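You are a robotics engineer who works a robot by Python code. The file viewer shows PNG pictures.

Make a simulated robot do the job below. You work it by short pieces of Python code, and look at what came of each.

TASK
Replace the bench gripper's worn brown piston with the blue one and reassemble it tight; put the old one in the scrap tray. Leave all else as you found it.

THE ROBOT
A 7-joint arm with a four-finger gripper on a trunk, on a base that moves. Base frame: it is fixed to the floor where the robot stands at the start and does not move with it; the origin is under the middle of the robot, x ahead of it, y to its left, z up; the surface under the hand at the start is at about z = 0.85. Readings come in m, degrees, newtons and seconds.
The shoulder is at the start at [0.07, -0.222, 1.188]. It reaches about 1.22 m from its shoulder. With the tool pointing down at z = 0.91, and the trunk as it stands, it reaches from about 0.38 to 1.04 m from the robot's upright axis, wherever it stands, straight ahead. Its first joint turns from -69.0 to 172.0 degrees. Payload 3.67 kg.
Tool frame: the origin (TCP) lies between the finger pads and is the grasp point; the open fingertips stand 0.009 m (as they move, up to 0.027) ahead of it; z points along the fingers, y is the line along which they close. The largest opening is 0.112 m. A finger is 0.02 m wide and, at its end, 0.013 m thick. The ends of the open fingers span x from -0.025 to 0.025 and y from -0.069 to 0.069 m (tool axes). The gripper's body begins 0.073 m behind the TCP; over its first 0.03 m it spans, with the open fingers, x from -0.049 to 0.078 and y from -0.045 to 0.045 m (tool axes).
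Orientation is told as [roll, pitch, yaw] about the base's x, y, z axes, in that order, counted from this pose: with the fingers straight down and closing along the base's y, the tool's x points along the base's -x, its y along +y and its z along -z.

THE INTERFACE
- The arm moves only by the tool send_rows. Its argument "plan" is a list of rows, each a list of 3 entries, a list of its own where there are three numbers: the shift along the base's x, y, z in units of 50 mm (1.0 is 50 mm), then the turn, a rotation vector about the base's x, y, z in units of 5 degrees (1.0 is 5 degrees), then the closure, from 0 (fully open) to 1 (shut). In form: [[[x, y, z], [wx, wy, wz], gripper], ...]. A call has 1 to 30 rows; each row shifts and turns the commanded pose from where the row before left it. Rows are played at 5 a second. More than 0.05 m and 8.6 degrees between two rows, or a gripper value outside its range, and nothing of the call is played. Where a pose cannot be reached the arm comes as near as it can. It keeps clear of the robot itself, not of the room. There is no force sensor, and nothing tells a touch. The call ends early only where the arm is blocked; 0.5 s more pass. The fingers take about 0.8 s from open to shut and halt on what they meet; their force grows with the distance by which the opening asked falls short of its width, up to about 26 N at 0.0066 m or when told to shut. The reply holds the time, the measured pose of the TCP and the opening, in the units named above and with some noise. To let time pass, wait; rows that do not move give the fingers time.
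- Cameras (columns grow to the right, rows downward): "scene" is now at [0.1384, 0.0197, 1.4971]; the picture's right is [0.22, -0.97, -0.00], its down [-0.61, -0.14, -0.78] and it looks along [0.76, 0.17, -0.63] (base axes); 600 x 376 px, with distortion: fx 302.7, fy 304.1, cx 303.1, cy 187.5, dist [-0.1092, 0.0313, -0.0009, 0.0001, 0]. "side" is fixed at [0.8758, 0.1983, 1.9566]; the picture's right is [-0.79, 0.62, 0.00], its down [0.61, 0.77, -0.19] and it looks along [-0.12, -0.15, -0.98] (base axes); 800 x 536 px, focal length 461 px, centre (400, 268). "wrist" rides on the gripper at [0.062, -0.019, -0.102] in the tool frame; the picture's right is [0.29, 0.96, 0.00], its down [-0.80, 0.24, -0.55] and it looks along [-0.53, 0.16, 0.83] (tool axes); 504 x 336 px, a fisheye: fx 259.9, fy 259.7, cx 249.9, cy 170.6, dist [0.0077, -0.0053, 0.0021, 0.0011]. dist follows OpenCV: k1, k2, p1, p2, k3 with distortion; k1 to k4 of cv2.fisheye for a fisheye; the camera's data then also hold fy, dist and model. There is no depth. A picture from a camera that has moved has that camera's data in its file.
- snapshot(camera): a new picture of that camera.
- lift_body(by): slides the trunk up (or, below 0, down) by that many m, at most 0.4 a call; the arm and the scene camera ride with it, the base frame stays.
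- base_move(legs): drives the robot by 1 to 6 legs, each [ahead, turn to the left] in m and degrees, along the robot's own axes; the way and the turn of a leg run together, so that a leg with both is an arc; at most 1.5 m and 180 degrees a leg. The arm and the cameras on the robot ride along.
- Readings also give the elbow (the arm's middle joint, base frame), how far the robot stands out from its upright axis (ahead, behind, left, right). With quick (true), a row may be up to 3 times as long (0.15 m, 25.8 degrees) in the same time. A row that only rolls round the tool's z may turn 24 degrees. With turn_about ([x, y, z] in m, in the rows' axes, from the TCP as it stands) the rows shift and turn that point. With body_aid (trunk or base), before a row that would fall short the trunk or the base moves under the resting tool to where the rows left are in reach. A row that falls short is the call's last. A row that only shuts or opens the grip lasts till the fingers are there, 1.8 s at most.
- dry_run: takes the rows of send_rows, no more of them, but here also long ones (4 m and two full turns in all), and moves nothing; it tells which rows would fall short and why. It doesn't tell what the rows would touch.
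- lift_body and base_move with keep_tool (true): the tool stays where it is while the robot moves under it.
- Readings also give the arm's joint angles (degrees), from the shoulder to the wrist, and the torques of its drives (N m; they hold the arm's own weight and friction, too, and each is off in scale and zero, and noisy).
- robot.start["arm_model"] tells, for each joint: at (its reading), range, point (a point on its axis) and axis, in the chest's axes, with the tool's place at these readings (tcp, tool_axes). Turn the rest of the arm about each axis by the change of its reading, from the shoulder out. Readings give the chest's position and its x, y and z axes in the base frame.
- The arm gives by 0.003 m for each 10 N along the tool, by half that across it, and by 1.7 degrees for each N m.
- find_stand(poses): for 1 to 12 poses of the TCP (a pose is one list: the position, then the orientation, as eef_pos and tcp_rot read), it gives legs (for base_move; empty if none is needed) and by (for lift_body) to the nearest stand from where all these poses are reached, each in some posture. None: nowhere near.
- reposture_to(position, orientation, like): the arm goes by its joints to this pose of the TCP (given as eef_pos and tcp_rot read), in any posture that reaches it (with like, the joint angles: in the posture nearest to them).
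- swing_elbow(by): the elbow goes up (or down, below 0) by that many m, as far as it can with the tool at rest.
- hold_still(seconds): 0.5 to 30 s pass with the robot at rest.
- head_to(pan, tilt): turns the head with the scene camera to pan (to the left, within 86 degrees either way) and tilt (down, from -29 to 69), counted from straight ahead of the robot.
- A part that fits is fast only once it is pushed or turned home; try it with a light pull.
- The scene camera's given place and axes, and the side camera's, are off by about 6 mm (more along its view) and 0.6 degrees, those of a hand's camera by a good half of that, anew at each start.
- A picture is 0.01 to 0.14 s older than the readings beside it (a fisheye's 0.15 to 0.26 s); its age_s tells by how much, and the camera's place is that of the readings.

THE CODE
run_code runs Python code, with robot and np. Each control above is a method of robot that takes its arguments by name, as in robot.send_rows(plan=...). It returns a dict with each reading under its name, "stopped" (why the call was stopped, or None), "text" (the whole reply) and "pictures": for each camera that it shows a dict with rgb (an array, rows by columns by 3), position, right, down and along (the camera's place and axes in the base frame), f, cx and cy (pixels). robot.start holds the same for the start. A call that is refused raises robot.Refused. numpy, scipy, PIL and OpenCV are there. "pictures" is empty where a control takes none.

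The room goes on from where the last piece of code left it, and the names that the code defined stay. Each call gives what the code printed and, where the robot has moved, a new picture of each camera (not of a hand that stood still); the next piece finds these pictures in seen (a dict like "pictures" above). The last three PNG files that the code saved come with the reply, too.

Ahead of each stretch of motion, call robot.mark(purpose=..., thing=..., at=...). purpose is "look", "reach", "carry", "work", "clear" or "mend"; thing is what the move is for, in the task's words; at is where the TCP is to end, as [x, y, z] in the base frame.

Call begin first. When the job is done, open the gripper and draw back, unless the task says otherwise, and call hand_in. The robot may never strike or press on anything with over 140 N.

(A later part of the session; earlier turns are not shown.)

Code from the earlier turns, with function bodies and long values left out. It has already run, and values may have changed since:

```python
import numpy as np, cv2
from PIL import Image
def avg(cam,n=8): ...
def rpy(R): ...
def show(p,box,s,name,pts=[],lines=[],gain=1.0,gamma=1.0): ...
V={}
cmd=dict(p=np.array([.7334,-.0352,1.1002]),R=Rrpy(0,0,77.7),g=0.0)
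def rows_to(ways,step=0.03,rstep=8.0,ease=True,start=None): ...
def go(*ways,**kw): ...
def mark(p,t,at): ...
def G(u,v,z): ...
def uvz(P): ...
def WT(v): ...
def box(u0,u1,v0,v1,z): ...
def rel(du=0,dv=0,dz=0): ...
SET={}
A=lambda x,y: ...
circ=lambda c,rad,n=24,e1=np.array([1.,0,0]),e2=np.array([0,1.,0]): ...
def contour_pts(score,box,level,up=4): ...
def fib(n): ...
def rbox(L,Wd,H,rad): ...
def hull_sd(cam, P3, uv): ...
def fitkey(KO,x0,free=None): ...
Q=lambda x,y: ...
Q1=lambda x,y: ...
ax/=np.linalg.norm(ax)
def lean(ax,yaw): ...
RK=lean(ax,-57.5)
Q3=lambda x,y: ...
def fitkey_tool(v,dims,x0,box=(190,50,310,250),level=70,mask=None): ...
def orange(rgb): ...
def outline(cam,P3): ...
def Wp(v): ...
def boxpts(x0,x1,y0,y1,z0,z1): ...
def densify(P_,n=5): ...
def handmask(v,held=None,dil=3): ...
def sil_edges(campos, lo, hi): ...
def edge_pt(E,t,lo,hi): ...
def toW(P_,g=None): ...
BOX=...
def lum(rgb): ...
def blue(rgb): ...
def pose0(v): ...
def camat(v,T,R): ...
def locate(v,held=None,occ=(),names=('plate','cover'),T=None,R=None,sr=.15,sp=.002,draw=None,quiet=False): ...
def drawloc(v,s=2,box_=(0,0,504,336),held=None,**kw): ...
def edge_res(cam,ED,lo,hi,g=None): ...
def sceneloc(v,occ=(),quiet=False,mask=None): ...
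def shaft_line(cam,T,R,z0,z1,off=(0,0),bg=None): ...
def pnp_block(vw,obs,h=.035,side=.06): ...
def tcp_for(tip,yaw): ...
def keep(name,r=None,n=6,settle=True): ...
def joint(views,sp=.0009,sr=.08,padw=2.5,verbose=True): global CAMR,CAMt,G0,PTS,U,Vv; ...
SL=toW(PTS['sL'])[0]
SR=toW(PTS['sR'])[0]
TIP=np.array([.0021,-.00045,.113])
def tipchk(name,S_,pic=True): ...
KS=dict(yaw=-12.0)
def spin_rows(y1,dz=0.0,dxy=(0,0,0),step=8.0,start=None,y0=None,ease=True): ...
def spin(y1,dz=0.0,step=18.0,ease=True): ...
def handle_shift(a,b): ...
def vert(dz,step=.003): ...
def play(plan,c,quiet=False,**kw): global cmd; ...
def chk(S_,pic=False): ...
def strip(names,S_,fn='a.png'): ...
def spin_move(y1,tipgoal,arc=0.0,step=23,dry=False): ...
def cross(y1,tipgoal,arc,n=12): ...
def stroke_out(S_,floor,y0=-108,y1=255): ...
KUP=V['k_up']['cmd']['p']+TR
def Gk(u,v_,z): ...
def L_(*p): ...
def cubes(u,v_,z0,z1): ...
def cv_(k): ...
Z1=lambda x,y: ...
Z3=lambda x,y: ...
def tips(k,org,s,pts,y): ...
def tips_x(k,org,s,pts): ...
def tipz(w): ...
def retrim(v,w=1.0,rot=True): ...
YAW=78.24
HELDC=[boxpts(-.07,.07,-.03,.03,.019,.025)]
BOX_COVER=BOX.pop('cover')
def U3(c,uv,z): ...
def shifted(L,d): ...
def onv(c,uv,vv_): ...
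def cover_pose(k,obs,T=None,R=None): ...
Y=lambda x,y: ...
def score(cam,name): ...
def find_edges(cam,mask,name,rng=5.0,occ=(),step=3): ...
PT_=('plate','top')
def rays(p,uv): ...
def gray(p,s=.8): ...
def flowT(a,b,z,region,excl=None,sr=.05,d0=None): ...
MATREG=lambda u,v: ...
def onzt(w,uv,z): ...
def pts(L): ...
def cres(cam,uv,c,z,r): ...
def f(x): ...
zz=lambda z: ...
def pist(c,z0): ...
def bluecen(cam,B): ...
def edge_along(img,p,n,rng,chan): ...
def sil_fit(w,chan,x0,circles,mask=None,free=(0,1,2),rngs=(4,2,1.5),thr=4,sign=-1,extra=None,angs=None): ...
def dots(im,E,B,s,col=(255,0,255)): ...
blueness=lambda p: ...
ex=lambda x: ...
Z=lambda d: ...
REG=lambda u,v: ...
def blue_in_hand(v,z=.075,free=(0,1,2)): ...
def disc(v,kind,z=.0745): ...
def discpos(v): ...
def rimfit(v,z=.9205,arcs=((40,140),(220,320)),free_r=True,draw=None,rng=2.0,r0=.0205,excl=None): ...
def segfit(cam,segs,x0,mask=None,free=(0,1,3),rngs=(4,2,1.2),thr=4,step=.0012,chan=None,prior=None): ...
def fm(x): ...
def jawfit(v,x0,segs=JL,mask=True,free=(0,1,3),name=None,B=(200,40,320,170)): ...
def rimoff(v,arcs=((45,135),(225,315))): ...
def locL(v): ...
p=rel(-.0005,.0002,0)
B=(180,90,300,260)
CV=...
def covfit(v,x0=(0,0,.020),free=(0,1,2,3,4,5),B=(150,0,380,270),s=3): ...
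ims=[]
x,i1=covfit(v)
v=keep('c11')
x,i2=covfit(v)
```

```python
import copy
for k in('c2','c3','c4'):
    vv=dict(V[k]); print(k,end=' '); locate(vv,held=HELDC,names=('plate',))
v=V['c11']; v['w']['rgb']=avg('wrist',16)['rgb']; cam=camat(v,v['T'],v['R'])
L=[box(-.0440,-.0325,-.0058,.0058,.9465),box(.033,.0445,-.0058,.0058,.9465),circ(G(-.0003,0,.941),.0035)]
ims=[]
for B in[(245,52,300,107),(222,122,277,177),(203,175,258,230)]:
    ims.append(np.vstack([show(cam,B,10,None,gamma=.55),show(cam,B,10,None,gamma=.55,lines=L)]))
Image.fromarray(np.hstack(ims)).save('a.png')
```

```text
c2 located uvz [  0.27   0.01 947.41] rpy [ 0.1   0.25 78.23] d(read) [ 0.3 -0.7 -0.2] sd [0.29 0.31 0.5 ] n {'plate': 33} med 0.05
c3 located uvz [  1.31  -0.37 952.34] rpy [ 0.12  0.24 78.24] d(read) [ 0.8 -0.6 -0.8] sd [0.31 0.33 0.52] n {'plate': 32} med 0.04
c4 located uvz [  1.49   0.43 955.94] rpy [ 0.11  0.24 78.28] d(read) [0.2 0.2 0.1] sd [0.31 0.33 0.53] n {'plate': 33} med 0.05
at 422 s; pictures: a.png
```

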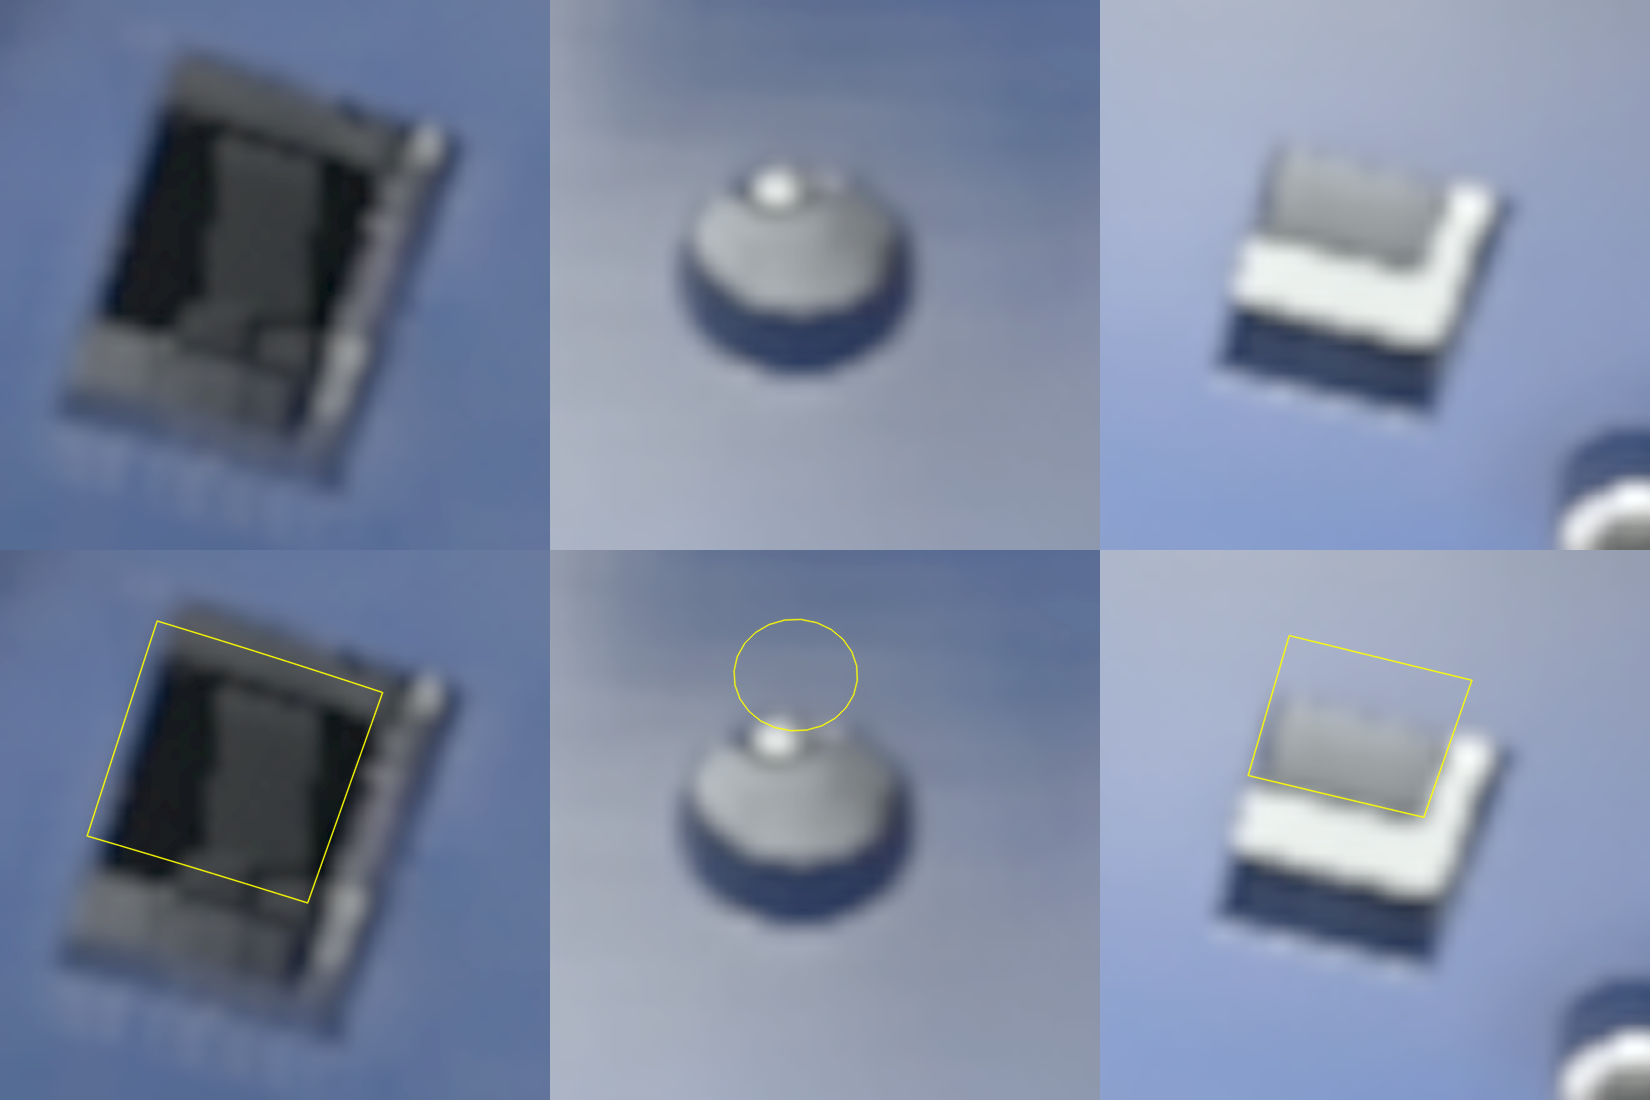

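```python
def covstate(v):
    locate(v,held=HELDC,names=('plate',),quiet=True); x,im=covfit(v); c=uvz(v['T']+v['R']@x[:3])
    print(' cover top at',np.round(c*1e3,2),'T-cmd',np.round((uvz(v['T'])-uvz(cmd['p']))*1e3,2),'rpy',np.round(rpy(v['R']),2),'tq',v['r']['joint torques']); return c,x,im
r=go((rel(.0001,.0003,-.003),None,None,.002),(rel(.0001,.0003,-.009),None,None,.002),ease=False); v=keep('c12'); c,x,im=covstate(v)
if v['T'][2]-cmd['p'][2]<.0026 and abs(x[2]-.020)<.001:
    e=np.clip(-c[:2]*.6,-.0005,.0005)
    r=go((rel(e[0],e[1],-.001),None,None),(rel(e[0],e[1],-.009),None,None,.0022),ease=False); v=keep('c13'); c,x,im2=covstate(v); im=np.hstack([im,im2])
Image.fromarray(im).save('b.png')
```

```text
t 423.8 rows 5 cmd [0.7413 0.0324 0.9675] [ 0.   0.  78.2] err mm [0.  0.8 1.6] deg [-0.2  0.   0.2] open 0.0583 q [138  12  14 128 -56 -22  -4] tq [37.27, 1.25, 5.48, -0.71, -0.42, -0.53, -0.18] chest z 1.2679
cover [-0.06, -0.12, 20.14, 0.03, 0.03, 0.46] 154 0.11
 cover top at [  0.43  -0.3  948.61] T-cmd [ 0.8  -0.39  1.25] rpy [ 0.07  0.09 78.41] tq [36.33, 1.57, 5.85, -0.89, -0.27, -0.45, -0.29]
t 425.6 rows 5 cmd [0.7414 0.0322 0.9585] [ 0.   0.  78.2] err mm [1.1 0.5 0. ] deg [-0.1  0.1  0.1] open 0.0583 q [138  11  14 127 -56 -21  -4] tq [38.69, 1.68, 4.2, -0.32, -0.51, -0.63, -0.09] chest z 1.2679
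cover [-0.05, -0.15, 20.13, 0.02, -0.19, 0.47] 156 0.13
 cover top at [ -0.88   0.79 939.38] T-cmd [-0.27  0.48  1.01] rpy [ 0.07  0.   78.47] tq [37.82, 1.25, 5.18, -1.07, -0.43, -0.72, -0.2]
at 426 s; pictures: scene, wrist, side, b.png
```

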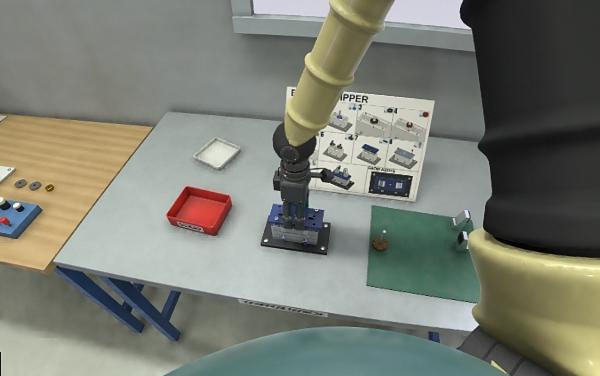

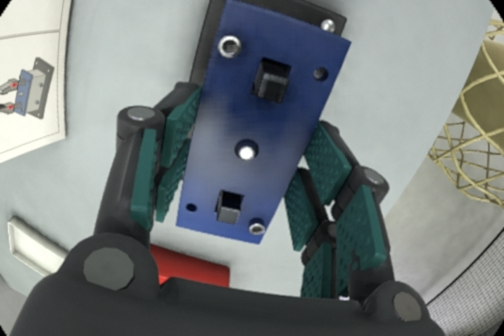

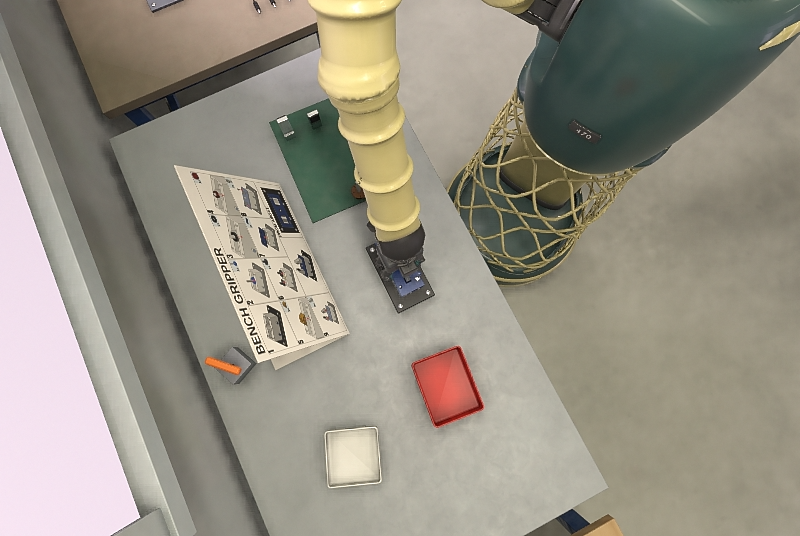

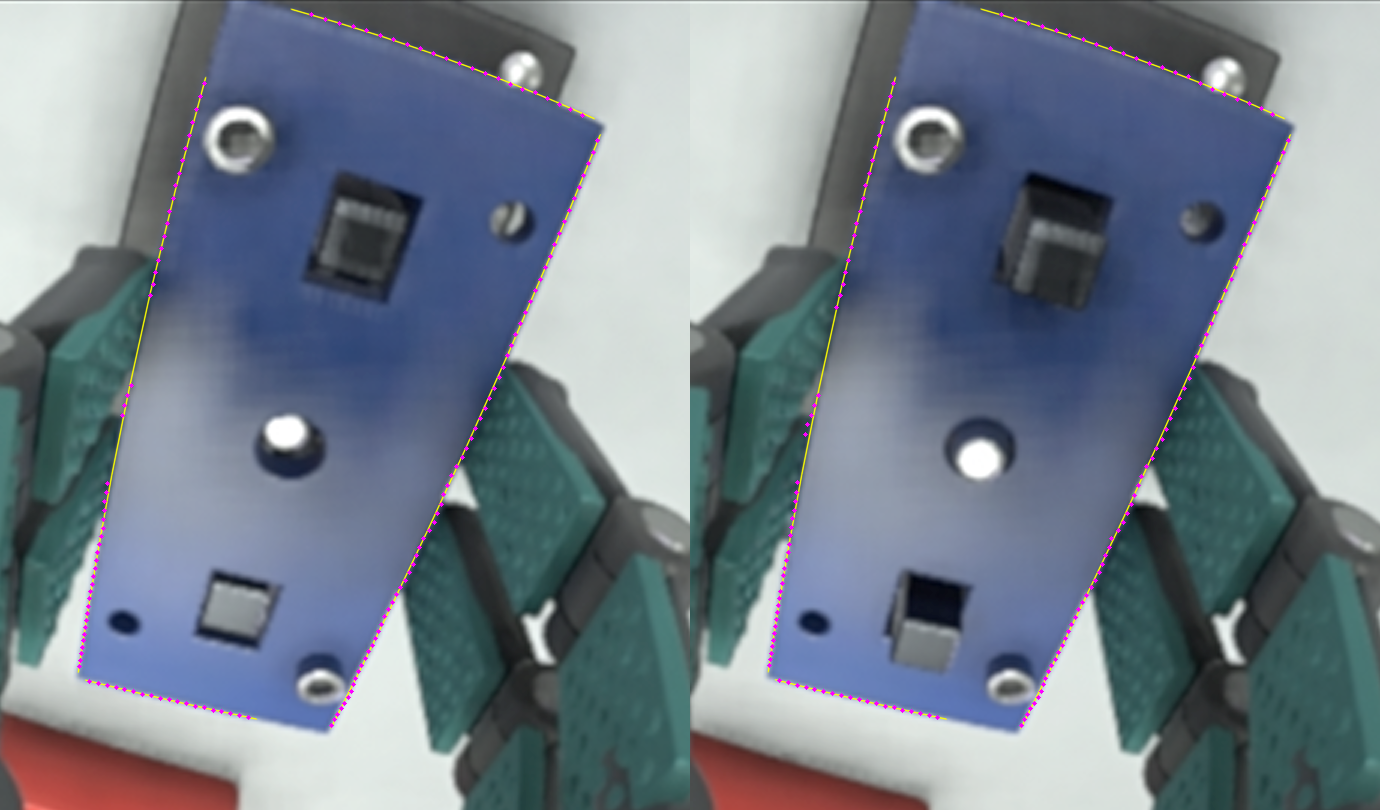

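```python
r=go((rel(.0005,-.0005,-.004),YAW-.15,None,.002),ease=False); v=keep('c14'); c,x,im=covstate(v)
e=np.clip(-c[:2]*.6,-.0005,.0005)
r=go((rel(e[0],e[1],-.001),None,None),(rel(e[0],e[1],-.0065),None,None,.0019),ease=False); v=keep('c15'); c,x,im2=covstate(v); im=np.hstack([im,im2])
Image.fromarray(im).save('b.png')
```

```text
t 426.9 rows 3 cmd [0.741  0.0327 0.9545] [ 0.   0.  78.1] err mm [1.1 0.2 1.6] deg [-0.1  0.1  0.4] open 0.0583 q [137  11  13 127 -56 -21  -3] tq [37.82, 1.05, 3.93, -0.77, -0.37, -0.48, -0.08] chest z 1.2679
cover [-0.06, -0.15, 20.11, 0.01, -0.05, 0.52] 157 0.13
 cover top at [ -0.36   0.28 936.3 ] T-cmd [-0.23  0.46  1.91] rpy [ 0.06  0.09 78.42] tq [38.06, 1.78, 5.97, 1.06, -0.36, -0.47, -0.09]
t 428.6 rows 4 cmd [0.7409 0.033  0.948 ] [ 0.   0.  78.1] err mm [1.6 0.  1.9] deg [0.  0.1 0.3] open 0.0583 q [137  10  13 127 -57 -20  -3] tq [36.75, 1.97, 4.94, -0.57, -0.54, -0.66, -0.27] chest z 1.268
cover [-0.04, -0.17, 20.2, 0.03, -0.27, 0.42] 153 0.12
 cover top at [ -0.3    0.72 929.66] T-cmd [-0.39  1.07  1.86] rpy [ 0.09 -0.   78.36] tq [37.02, 1.33, 3.89, -1.79, -0.5, -0.57, -0.03]
at 429 s; pictures: scene, wrist, side, b.png
```

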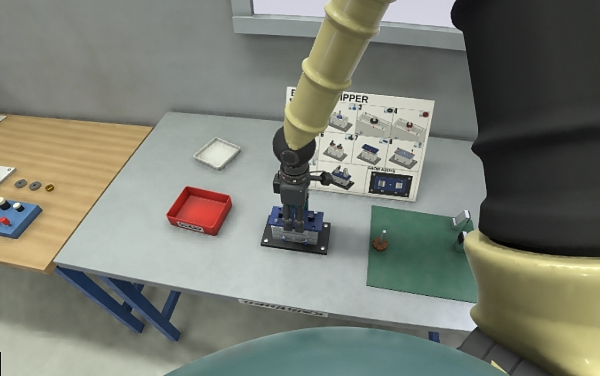

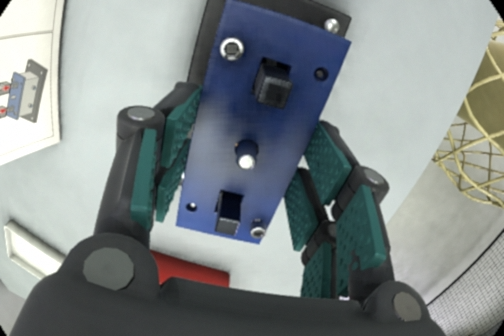

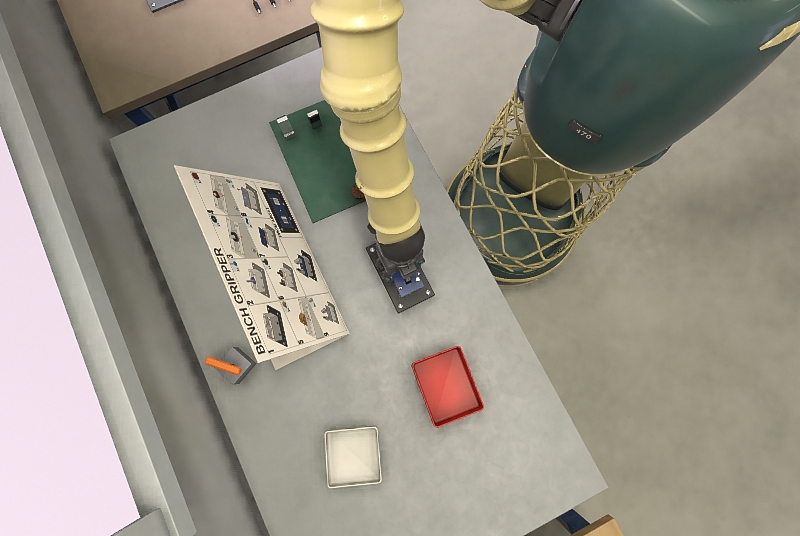

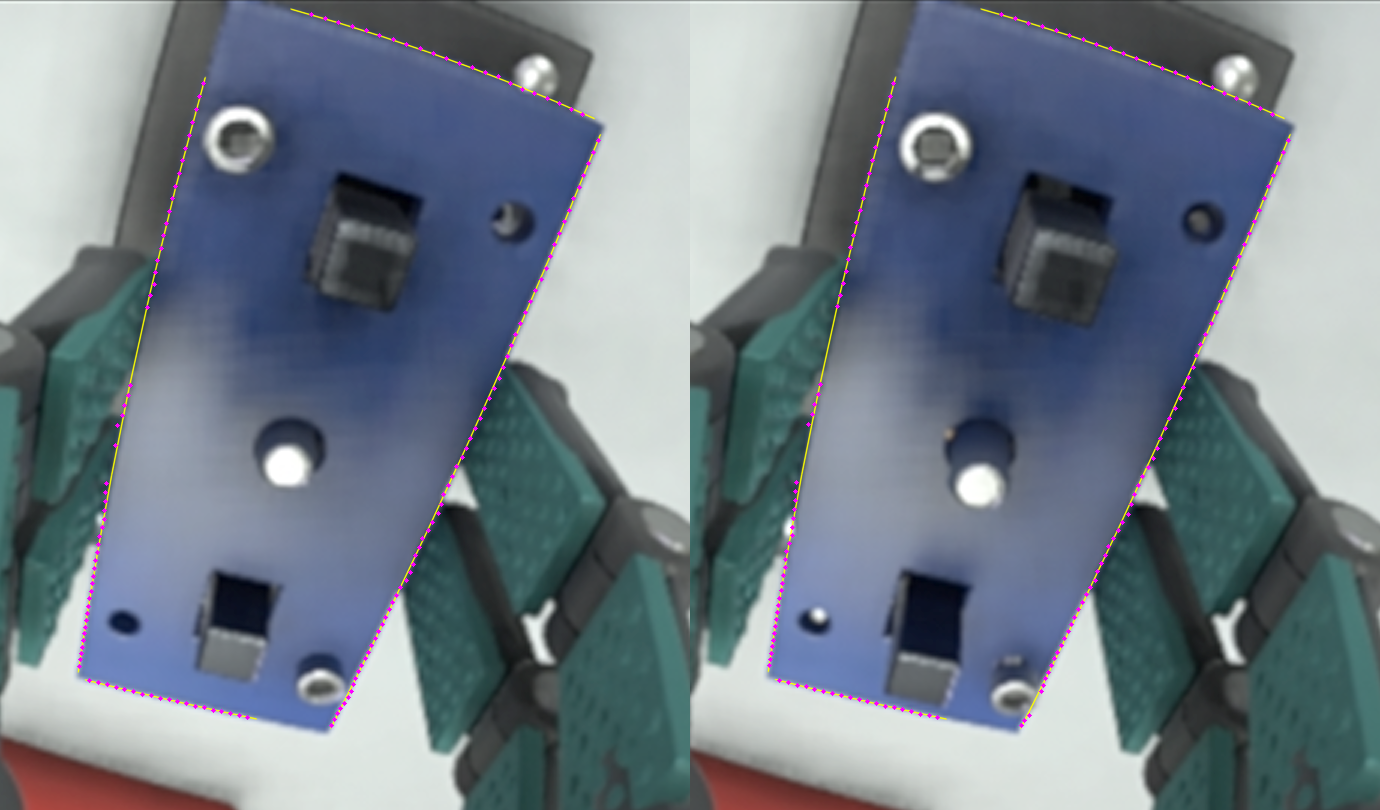

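```python
mark('work','cover',G(0,0,.9472))
r=go((rel(.0002,-.0007,-.001),None,None),(rel(.0002,-.0007,-.0058),None,None,.0016),ease=False); v=keep('c16'); c,x,im=covstate(v)
B=(165,10,365,260)
Image.fromarray(np.hstack([show(V[k]['w'],B,4.5,None,gamma=.7) for k in('c16','c2')])).save('a.png')
```

```text
t 429.9 rows 4 cmd [0.7402 0.0333 0.9422] [ 0.   0.  78.1] err mm [2.1 0.7 6. ] deg [0.1 0.1 0.3] open 0.0583 q [136  10  13 127 -57 -19  -3] tq [31.47, 3.89, 4.54, 2.65, -0.23, -0.72, -0.44] chest z 1.2686
cover [-0.03, -0.21, 20.09, -0.01, -0.59, 0.19] 151 0.15
 cover top at [  0.51  -0.03 927.81] T-cmd [0.2  0.94 5.7 ] rpy [-0.   -0.07 78.33] tq [31.88, 2.42, 2.93, 0.89, -0.47, 0.16, 0.12]
at 430 s; pictures: scene, wrist, side, a.png
```

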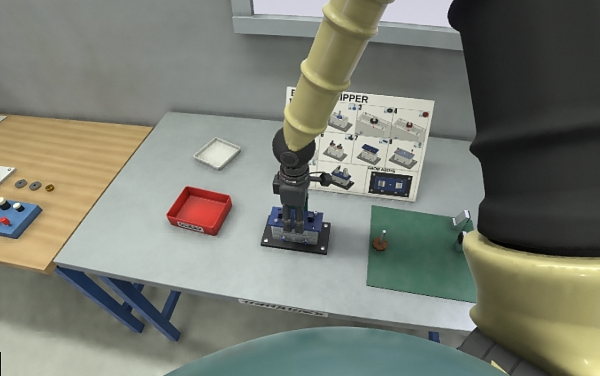

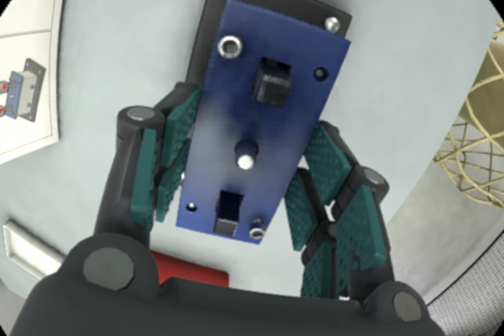

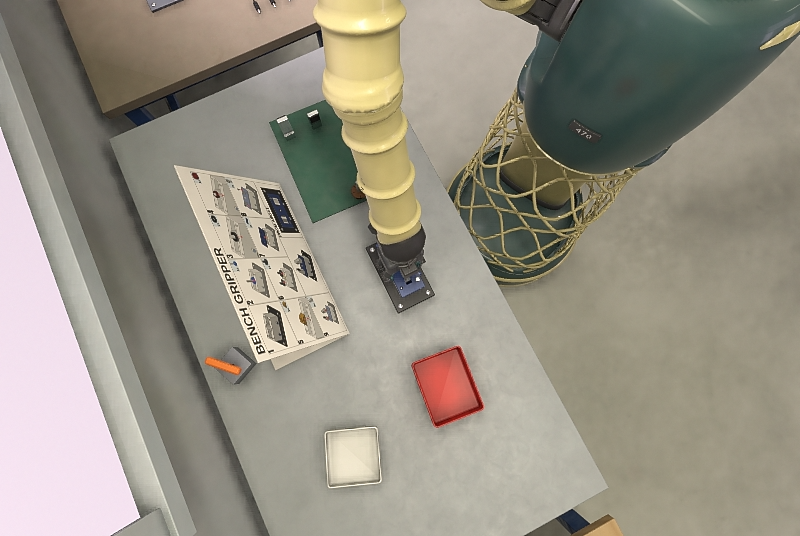

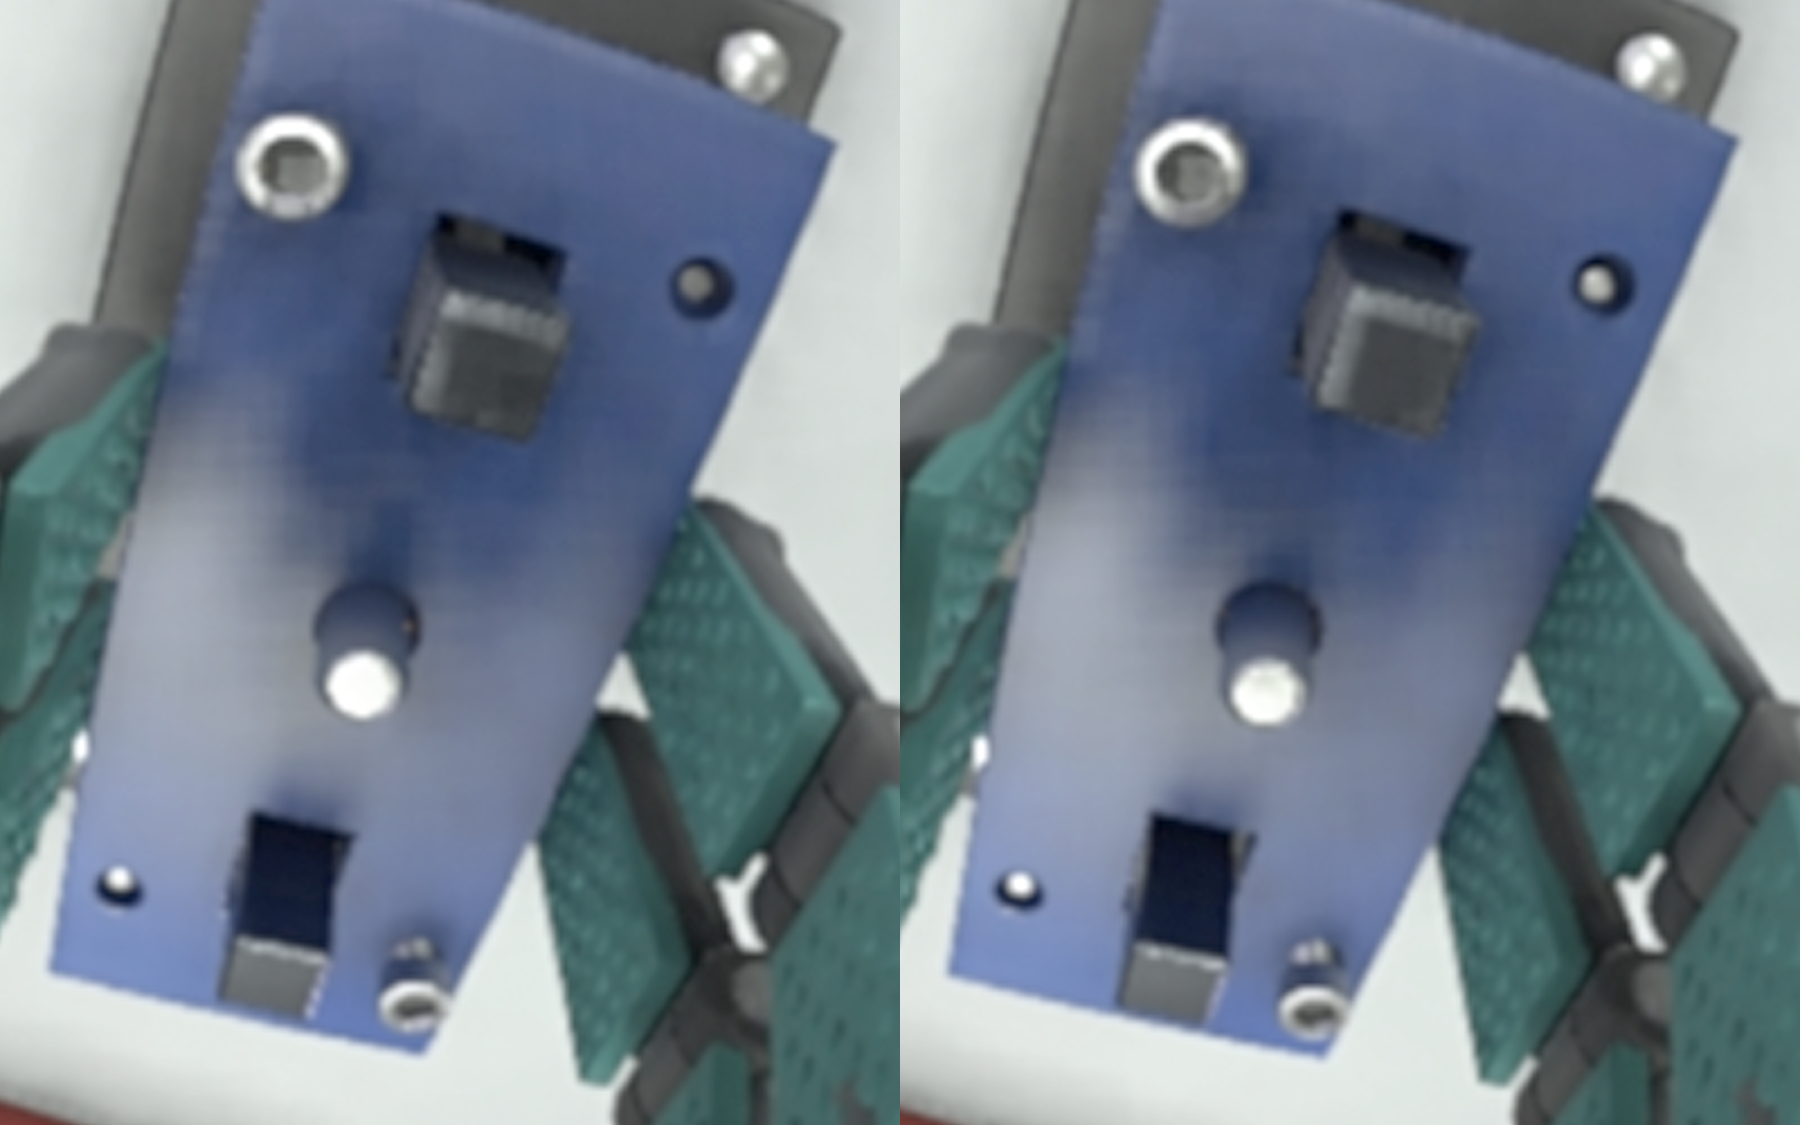

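```python
print('TIP',TIP,'SL',SL,'SR',SR,'KUP',KUP,'RK',rpy(RK),'ax',ax,SET['key2'],KS)
for k in ['k1','k2','k3','k_grip','k_up','kr1','kr2','kr3','kr4','kr5']:
    print(k,np.round(V[k]['cmd']['p'],4),np.round(rpy(V[k]['cmd']['R']),1),V[k]['r']['opening'],np.round(pose0(V[k])[0],4),np.round(V[k]['r']['joint angles']))
ims=[show(V[k]['w'],(100,0,420,300),2,None,gamma=.8) for k in('k3','k_grip','k_up','kr3','kr4','kr5')]
Image.fromarray(np.vstack([np.hstack(ims[:3]),np.hstack(ims[3:])])).save('a.png')
```

```text
TIP [ 0.0021 -0.0004  0.113 ] SL [0.7306 0.0838 0.9336] SR [ 0.7521 -0.0182  0.9336] KUP [ 1.1726 -0.025   1.0106] RK [  1.6464  -1.9986 -57.5287] ax [-0.043  0.014  0.999] {'p': array([ 1.175 , -0.0263,  0.9632]), 'R': array([[-0.5366,  0.8428,  0.043 ],
       [ 0.8431,  0.5375, -0.014 ],
       [-0.0349,  0.0287, -0.999 ]]), 'g': 1.0} {'yaw': 251}
k1 [1.1723 0.0929 1.012 ] [  0.   0. -85.] 0.0448 [1.1728 0.093  1.0133] [112.  -7. -18.  53.  22. -62.  91.]
k2 [ 1.1697 -0.0086  1.012 ] [  0.   0. -58.] 0.0387 [ 1.1694 -0.0091  1.0125] [116.   1. -14.  60.  15. -57.  60.]
k3 [ 1.1748 -0.0299  0.9705] [  1.6  -2.  -57.5] 0.0387 [ 1.1743 -0.0303  0.9716] [114.   2. -14.  61.  14. -52.  59.]
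k_grip [ 1.1746 -0.0273  0.9634] [  1.6  -2.  -57.5] 0.0154 [ 1.1734 -0.0278  0.9648] [113.   2. -14.  61.  14. -51.  59.]
k_up [ 1.1726 -0.0266  1.0114] [  1.6  -2.  -57.5] 0.0154 [ 1.1723 -0.0264  1.0131] [117.   1. -15.  62.  14. -54.  59.]
kr1 [ 1.1726 -0.025   1.0106] [  1.6  -2.  -57.5] 0.0156 [ 1.174  -0.027   1.0103] [118.   8.  -3.  61.  -2. -54.  68.]
kr2 [ 1.1738 -0.0259  0.9906] [  1.6  -2.  -57.5] 0.0156 [ 1.1743 -0.0271  0.9897] [116.   8.  -3.  61.  -2. -53.  68.]
kr3 [ 1.175  -0.0263  0.9632] [  1.6  -2.  -57.5] 0.0156 [ 1.1748 -0.0277  0.9653] [114.   8.  -3.  61.  -2. -51.  68.]
kr4 [ 1.175  -0.0263  0.9632] [  1.6  -2.  -57.5] 0.039 [ 1.175  -0.0277  0.9638] [114.   8.  -3.  61.  -2. -51.  68.]
kr5 [ 1.1728 -0.0256  1.0131] [  1.6  -2.  -57.5] 0.039 [ 1.1732 -0.0268  1.0138] [118.   8.  -4.  62.  -2. -54.  68.]
at 430 s; pictures: a.png
```

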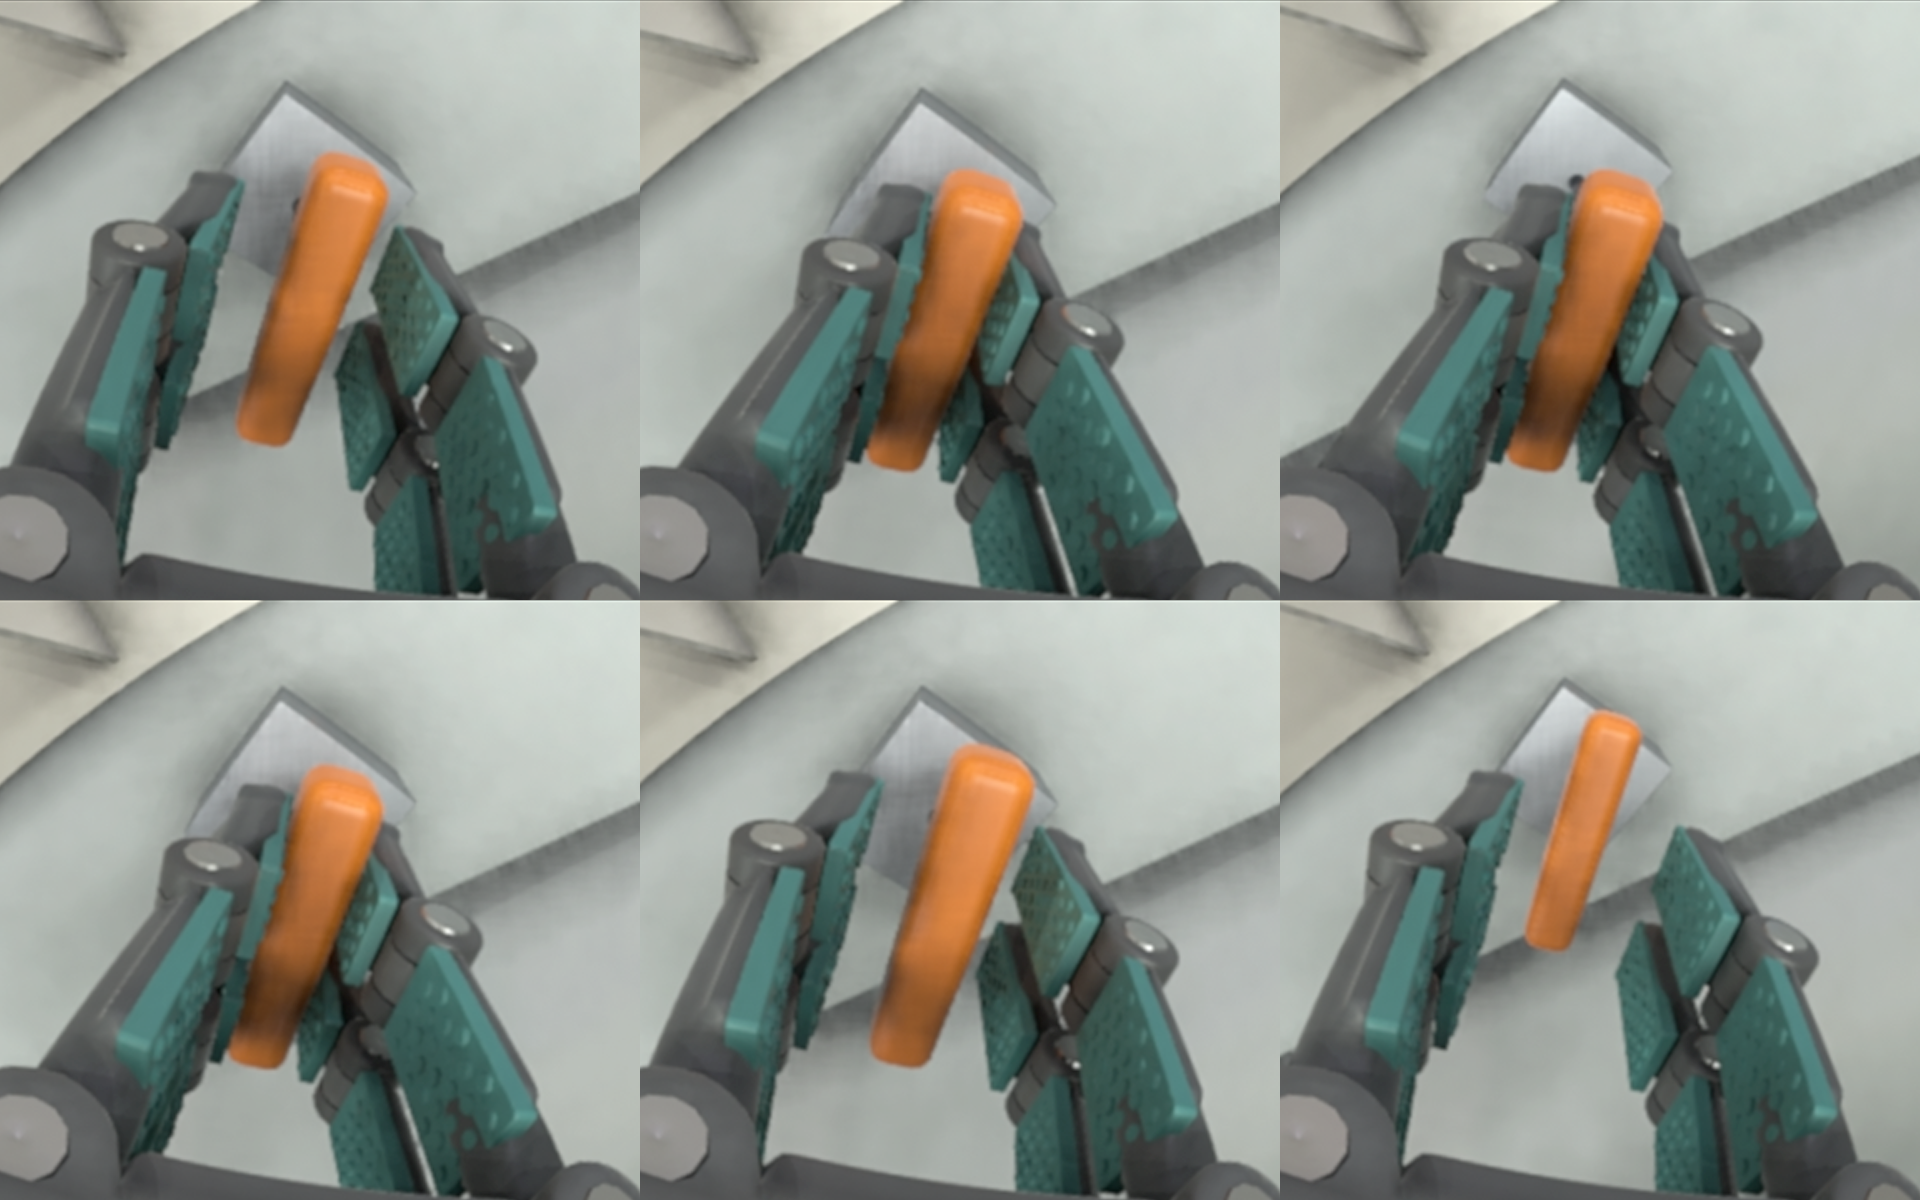

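```python
for i in range(46):
    k='ks%d'%i; v=V[k]; R=v['cmd']['R']; tp=v['cmd']['p']+R@TIP
    s='L' if uvz(tp)[0]>0 else 'R'; S=SL if s=='L' else SR
    print(k,s,'yaw',round(rpy(R)[2]),'cmdtip-S',np.round((uvz(tp)-uvz(S))*1e3,1),'true',np.round((uvz(v['T']+v['R']@TIP)-uvz(S))*1e3,1) if 'T' in v else None,'q',np.round(v['r']['joint angles']).astype(int),'tq',v['r']['joint torques'][0],v['r']['joint torques'][4:],v['r']['t'])
```

```text
ks0 L yaw -102 cmdtip-S [30.8 10.2 38.4] true [32.8 13.  40.8] q [154 -13   7 123  17 -30 117] tq 33.85 [-0.49, -0.87, -0.21] 58.8
ks1 L yaw -12 cmdtip-S [-0.1 -0.5  7.8] true [-1.2 -3.3  8.1] q [149   3  15 127 -24 -25  63] tq 32.99 [-0.33, -0.57, -0.01] 61.9
ks2 L yaw -12 cmdtip-S [1.7 1.9 2.8] true [ 0.3 -0.3  2.1] q [148   2  15 126 -24 -25  63] tq 34.02 [-0.38, -0.5, -0.18] 63.9
ks3 L yaw -12 cmdtip-S [ 0.  0. -2.] true [-0.1  0.1 -2.2] q [148   2  15 126 -24 -24  63] tq 32.77 [-0.11, -0.57, 0.13] 65.3
ks4 L yaw -12 cmdtip-S [ 0.  0. -5.] true [-0.1  0.2 -4.4] q [148   2  15 126 -24 -24  63] tq 33.15 [-0.33, -0.56, 0.23] 66.5
ks5 L yaw 28 cmdtip-S [ 0.  0. -5.] true [ 0.2  0.1 -4. ] q [145   9  20 126 -41 -29  38] tq 32.11 [-0.2, -0.72, -0.02] 69.7
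ks6 L yaw 128 cmdtip-S [ 0.   0.  -4.5] true [ 0.   0.3 -4.6] q [136  26  34 127 -67 -45 -41] tq 34.03 [-0.03, -0.76, 0.05] 72.3
ks7 L yaw -105 cmdtip-S [ 0.   0.  -5.3] true [ 0.5  0.2 -3.7] q [ 126   37   47  127  -76  -59 -163] tq 33.57 [-0.68, -0.65, -0.11] 75.3
ks8 L yaw -105 cmdtip-S [0.  0.  4.2] true [0.6 0.3 3.4] q [ 127   37   47  127  -75  -60 -163] tq 36.67 [0.04, -0.59, -0.16] 76.7
ks9 L yaw -108 cmdtip-S [0.  0.  4.2] true [0.1 1.3 3.6] q [151 -13   6 127  20 -24 118] tq 32.23 [-0.44, -0.34, 0.03] 81.3
ks10 L yaw -108 cmdtip-S [-0.1 -1.3 -4.2] true [ 0.4 -0.4 -3.9] q [151 -13   6 127  21 -23 118] tq 29.63 [-0.24, -0.85, 0.01] 82.8
ks11 L yaw -105 cmdtip-S [-0.1 -1.3 -3.9] true [ 0.6 -0.4 -2.5] q [ 126   37   47  127  -76  -59 -162] tq 34.18 [-0.33, -0.87, -0.27] 87.9
ks12 L yaw -105 cmdtip-S [-0.1 -1.3  5.6] true [-0.4 -0.7  5.1] q [ 127   37   47  127  -75  -60 -163] tq 37.76 [-0.25, -0.39, -0.06] 89.5
ks13 L yaw -108 cmdtip-S [-0.1 -1.3  5.6] true [ 0.6 -1.   5.3] q [152 -13   6 127  21 -24 118] tq 33.12 [-0.46, -0.7, -0.09] 93.9
ks14 L yaw -108 cmdtip-S [-0.7 -0.3 -3. ] true [ 0.  -0.4 -3.1] q [151 -12   6 127  21 -23 117] tq 30.48 [-0.41, -1.09, -0.08] 95.5
ks15 L yaw -105 cmdtip-S [-0.7 -0.3 -2.6] true [ 1.   0.2 -1.8] q [ 127   38   47  127  -76  -58 -163] tq 35.57 [-0.31, -1.3, -0.04] 100.6
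ks16 L yaw -108 cmdtip-S [-0.7 -0.3  6.4] true [-0.7 -0.1  5.1] q [152 -14   5 127  22 -25 116] tq 31.14 [-0.33, -0.54, -0.07] 106.1
ks17 L yaw -108 cmdtip-S [-0.  -0.2 -1.3] true [ 0.7 -0.  -1.6] q [151 -13   5 127  23 -24 116] tq 33.15 [-0.58, -0.61, 0.12] 107.7
ks18 L yaw -105 cmdtip-S [-0.  -0.2 -0.9] true [ 0.7  0.1 -0.5] q [ 127   37   47  127  -76  -59 -163] tq 33.53 [-0.68, -0.61, -0.06] 112.9
ks19 L yaw -105 cmdtip-S [-0.  -0.2  8.1] true [0.5 0.1 6.8] q [ 127   37   47  127  -75  -59 -163] tq 35.95 [-0.06, -0.71, -0.09] 114.5
ks20 L yaw -108 cmdtip-S [-0.  -0.2  8.1] true [ 0.1 -0.3  6.9] q [152 -14   5 127  23 -25 116] tq 31.24 [-0.52, -0.55, -0.17] 119.0
ks21 L yaw -108 cmdtip-S [-0.2  0.1 -0.1] true [ 0.7 -0.  -0.6] q [151 -13   5 127  23 -24 115] tq 29.76 [-0.54, -0.9, 0.0] 120.7
ks22 L yaw -105 cmdtip-S [-0.2  0.1  0.3] true [-0.2  0.5 -0.5] q [ 127   37   47  127  -76  -59 -163] tq 35.14 [-0.74, -0.58, 0.14] 125.9
ks23 L yaw -105 cmdtip-S [-0.2  0.1  9.3] true [0.5 0.5 7.1] q [ 127   37   47  127  -75  -60 -163] tq 35.97 [-0.34, -0.74, -0.26] 127.3
ks24 L yaw -105 cmdtip-S [0.6 0.2 7.8] true [0.6 0.3 7.1] q [ 127   37   47  127  -75  -60 -163] tq 36.02 [-0.45, -0.41, -0.23] 127.8
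ks25 R yaw -108 cmdtip-S [0. 0. 5.] true [-0.2  0.3  3.9] q [151  -1  -1 130   4 -22 121] tq 31.93 [-0.43, -0.49, -0.11] 133.7
ks26 R yaw -108 cmdtip-S [ 0.2 -0.3 -4.1] true [-1.1 -0.  -2.9] q [150  -1  -1 130   4 -21 121] tq 30.52 [-0.4, -0.45, -0.17] 135.2
ks27 R yaw -78 cmdtip-S [ 0.2 -0.3 -4.1] true [-0.7  0.1 -4.6] q [150   2   1 130  -9 -21 103] tq 31.88 [-0.08, -0.61, -0.08] 137.1
ks28 R yaw -48 cmdtip-S [ 0.2 -0.3 -4.1] true [-0.4  0.3 -4. ] q [150   8   4 129 -22 -22  86] tq 30.97 [-0.3, -0.44, -0.21] 138.8
ks29 R yaw -105 cmdtip-S [ 0.2 -0.3 -4.1] true [-0.6 -0.3 -4.5] q [ 133   48   38  130  -78  -60 -172] tq 31.77 [-0.03, -0.2, 0.01] 143.4
ks30 R yaw -108 cmdtip-S [ 0.2 -0.3  6.4] true [-0.5  0.8  5.3] q [151  -1  -1 130   5 -22 120] tq 32.31 [-0.31, -0.66, -0.18] 148.8
ks31 R yaw -108 cmdtip-S [ 0.8 -1.1 -4.7] true [-0.2 -0.2 -4.3] q [150  -2  -1 130   5 -21 120] tq 31.25 [-0.06, -0.3, 0.01] 150.4
ks32 R yaw -105 cmdtip-S [ 0.8 -1.1 -4.5] true [-0.4 -0.1 -3.5] q [ 133   48   38  130  -78  -60 -172] tq 30.35 [-0.37, -0.32, -0.19] 155.8
ks33 R yaw -108 cmdtip-S [ 0.8 -1.1  6. ] true [-0.4 -0.7  5.1] q [151  -2  -1 130   6 -22 120] tq 31.19 [-0.46, -0.68, -0.12] 161.1
ks34 R yaw -108 cmdtip-S [ 1.2 -0.4 -4. ] true [-0.2 -0.1 -3.2] q [150  -2  -1 130   6 -21 120] tq 29.97 [-0.17, -0.41, 0.0] 162.8
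ks35 R yaw -105 cmdtip-S [ 1.2 -0.4 -3.8] true [-0.4 -0.2 -2.6] q [ 133   48   38  129  -77  -60 -172] tq 29.49 [-0.46, -0.11, -0.01] 168.0
ks36 R yaw -105 cmdtip-S [ 1.2 -0.4  6.7] true [ 0.3 -0.1  5.7] q [ 133   48   39  130  -77  -62 -172] tq 32.0 [-0.38, -0.42, 0.13] 169.6
ks37 R yaw -111 cmdtip-S [ 1.2 -0.4  6.7] true [ 0.2 -0.2  5.2] q [151  -1  -1 130   5 -22 123] tq 33.1 [-0.32, -0.63, 0.08] 174.1
ks38 R yaw -111 cmdtip-S [ 1.  -0.2 -2.5] true [-0.4  0.  -2.5] q [150  -1  -1 130   5 -21 123] tq 29.31 [-0.31, -0.27, -0.13] 175.6
ks39 R yaw -109 cmdtip-S [ 1.  -0.2 -2.3] true [-0.4  0.1 -1.4] q [ 134   48   38  129  -77  -60 -169] tq 29.39 [-0.69, -0.37, -0.03] 180.8
ks40 R yaw -112 cmdtip-S [ 1.  -0.2  8.2] true [0.9 0.2 6.9] q [152  -2  -2 130   7 -22 122] tq 31.27 [-0.37, -0.44, -0.18] 186.3
ks41 R yaw -112 cmdtip-S [ 0.1 -0.4 -1.5] true [-0.5  0.1 -1.4] q [150  -2  -2 130   7 -21 122] tq 29.55 [-0.13, -0.33, 0.13] 187.9
ks42 R yaw 70 cmdtip-S [ 0.1 -0.4 -1.3] true [-0.5  0.2 -0.8] q [145  30  19 130 -63 -40   4] tq 30.31 [-0.14, -0.75, -0.11] 191.2
ks43 R yaw 70 cmdtip-S [ 0.1 -0.4  9.2] true [-0.7 -0.6  7.5] q [146  30  20 129 -62 -41   3] tq 31.25 [-0.5, -0.64, 0.05] 192.8
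ks44 R yaw 70 cmdtip-S [ 0.7  0.2 -0.5] true [-0.6  0.3 -0.8] q [146  30  19 129 -63 -40   4] tq 30.24 [-0.33, -0.7, 0.01] 194.4
ks45 R yaw -109 cmdtip-S [ 0.7  0.2 -0.5] true [-0.7  0.3 -1.3] q [ 133   48   38  129  -77  -61 -168] tq 32.76 [-0.51, -0.27, 0.08] 197.7
at 430 s; pictures: none, as the robot has not moved
```

```python
BOX['cover']=BOX_COVER
mark('clear','cover',G(0,0,.985))
p=cmd['p'].copy(); p[2]=.9462
r=go((p,None,None),(None,None,.33),(G(0,0,.972),None,None,.02),ease=False); v=keep('c17'); locate(v); 
B=(165,0,365,250); Image.fromarray(np.hstack([show(V[k]['w'],B,4,None,gamma=.7) for k in('c17','c0')])).save('a.png')
TRIM=np.array([-.0003,-.0029,.0004]); KH=V['kr5']['cmd']['p']+TRIM
mark('reach','hex key',SET['key2']['p']+TRIM)
ways=[(G(.02,.02,1.005),70,.4,.03),(G(.09,.12,1.025),35,.5,.04),(G(.19,.25,1.02),-15,.6,.04),(G(.17,.385,1.03),-55,.65,.04),(Gk(.085,.425,1.022),-60,None,.03),(KH,RK,None,.025)]
plan,c_=rows_to(ways); print(len(plan),robot.dry_run(plan=plan[:30])['text'])
r=go(*ways); v=keep('k4')
B=(150,20,370,250); Image.fromarray(np.hstack([show(V[k]['w'],B,4,None,gamma=.8) for k in('k4','kr5')])).save('b.png')
```

```text
t 431.9 rows 4 cmd [0.7413 0.0328 0.972 ] [ 0.   0.  78.1] err mm [-1.4  0.5  1.9] deg [0.  0.1 0.3] open 0.0749 q [139  13  14 128 -56 -23  -4] tq [35.73, 0.88, 5.65, -0.28, -0.23, -0.84, -0.13] chest z 1.2691
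located uvz [ -1.29   0.62 972.68] rpy [ 0.23 -0.22 78.3 ] d(read) [ 1.9 -1.  -1.1] sd [0.07 0.09 0.09] n {'plate': 41, 'cover': 184} med 0.05
27 every row is in reach
t 438.7 rows 27 cmd [ 1.1725 -0.0285  1.0135] [  1.6  -2.  -57.5] err mm [0.2 0.5 2.7] deg [ 0.3 -0.   0.1] open 0.0387 q [118   9  -1  62  -6 -53  70] tq [55.64, 0.29, 1.59, -10.78, -0.41, -0.39, -0.02] chest z 1.2686
at 439 s; pictures: scene, wrist, side, a.png, b.png
```

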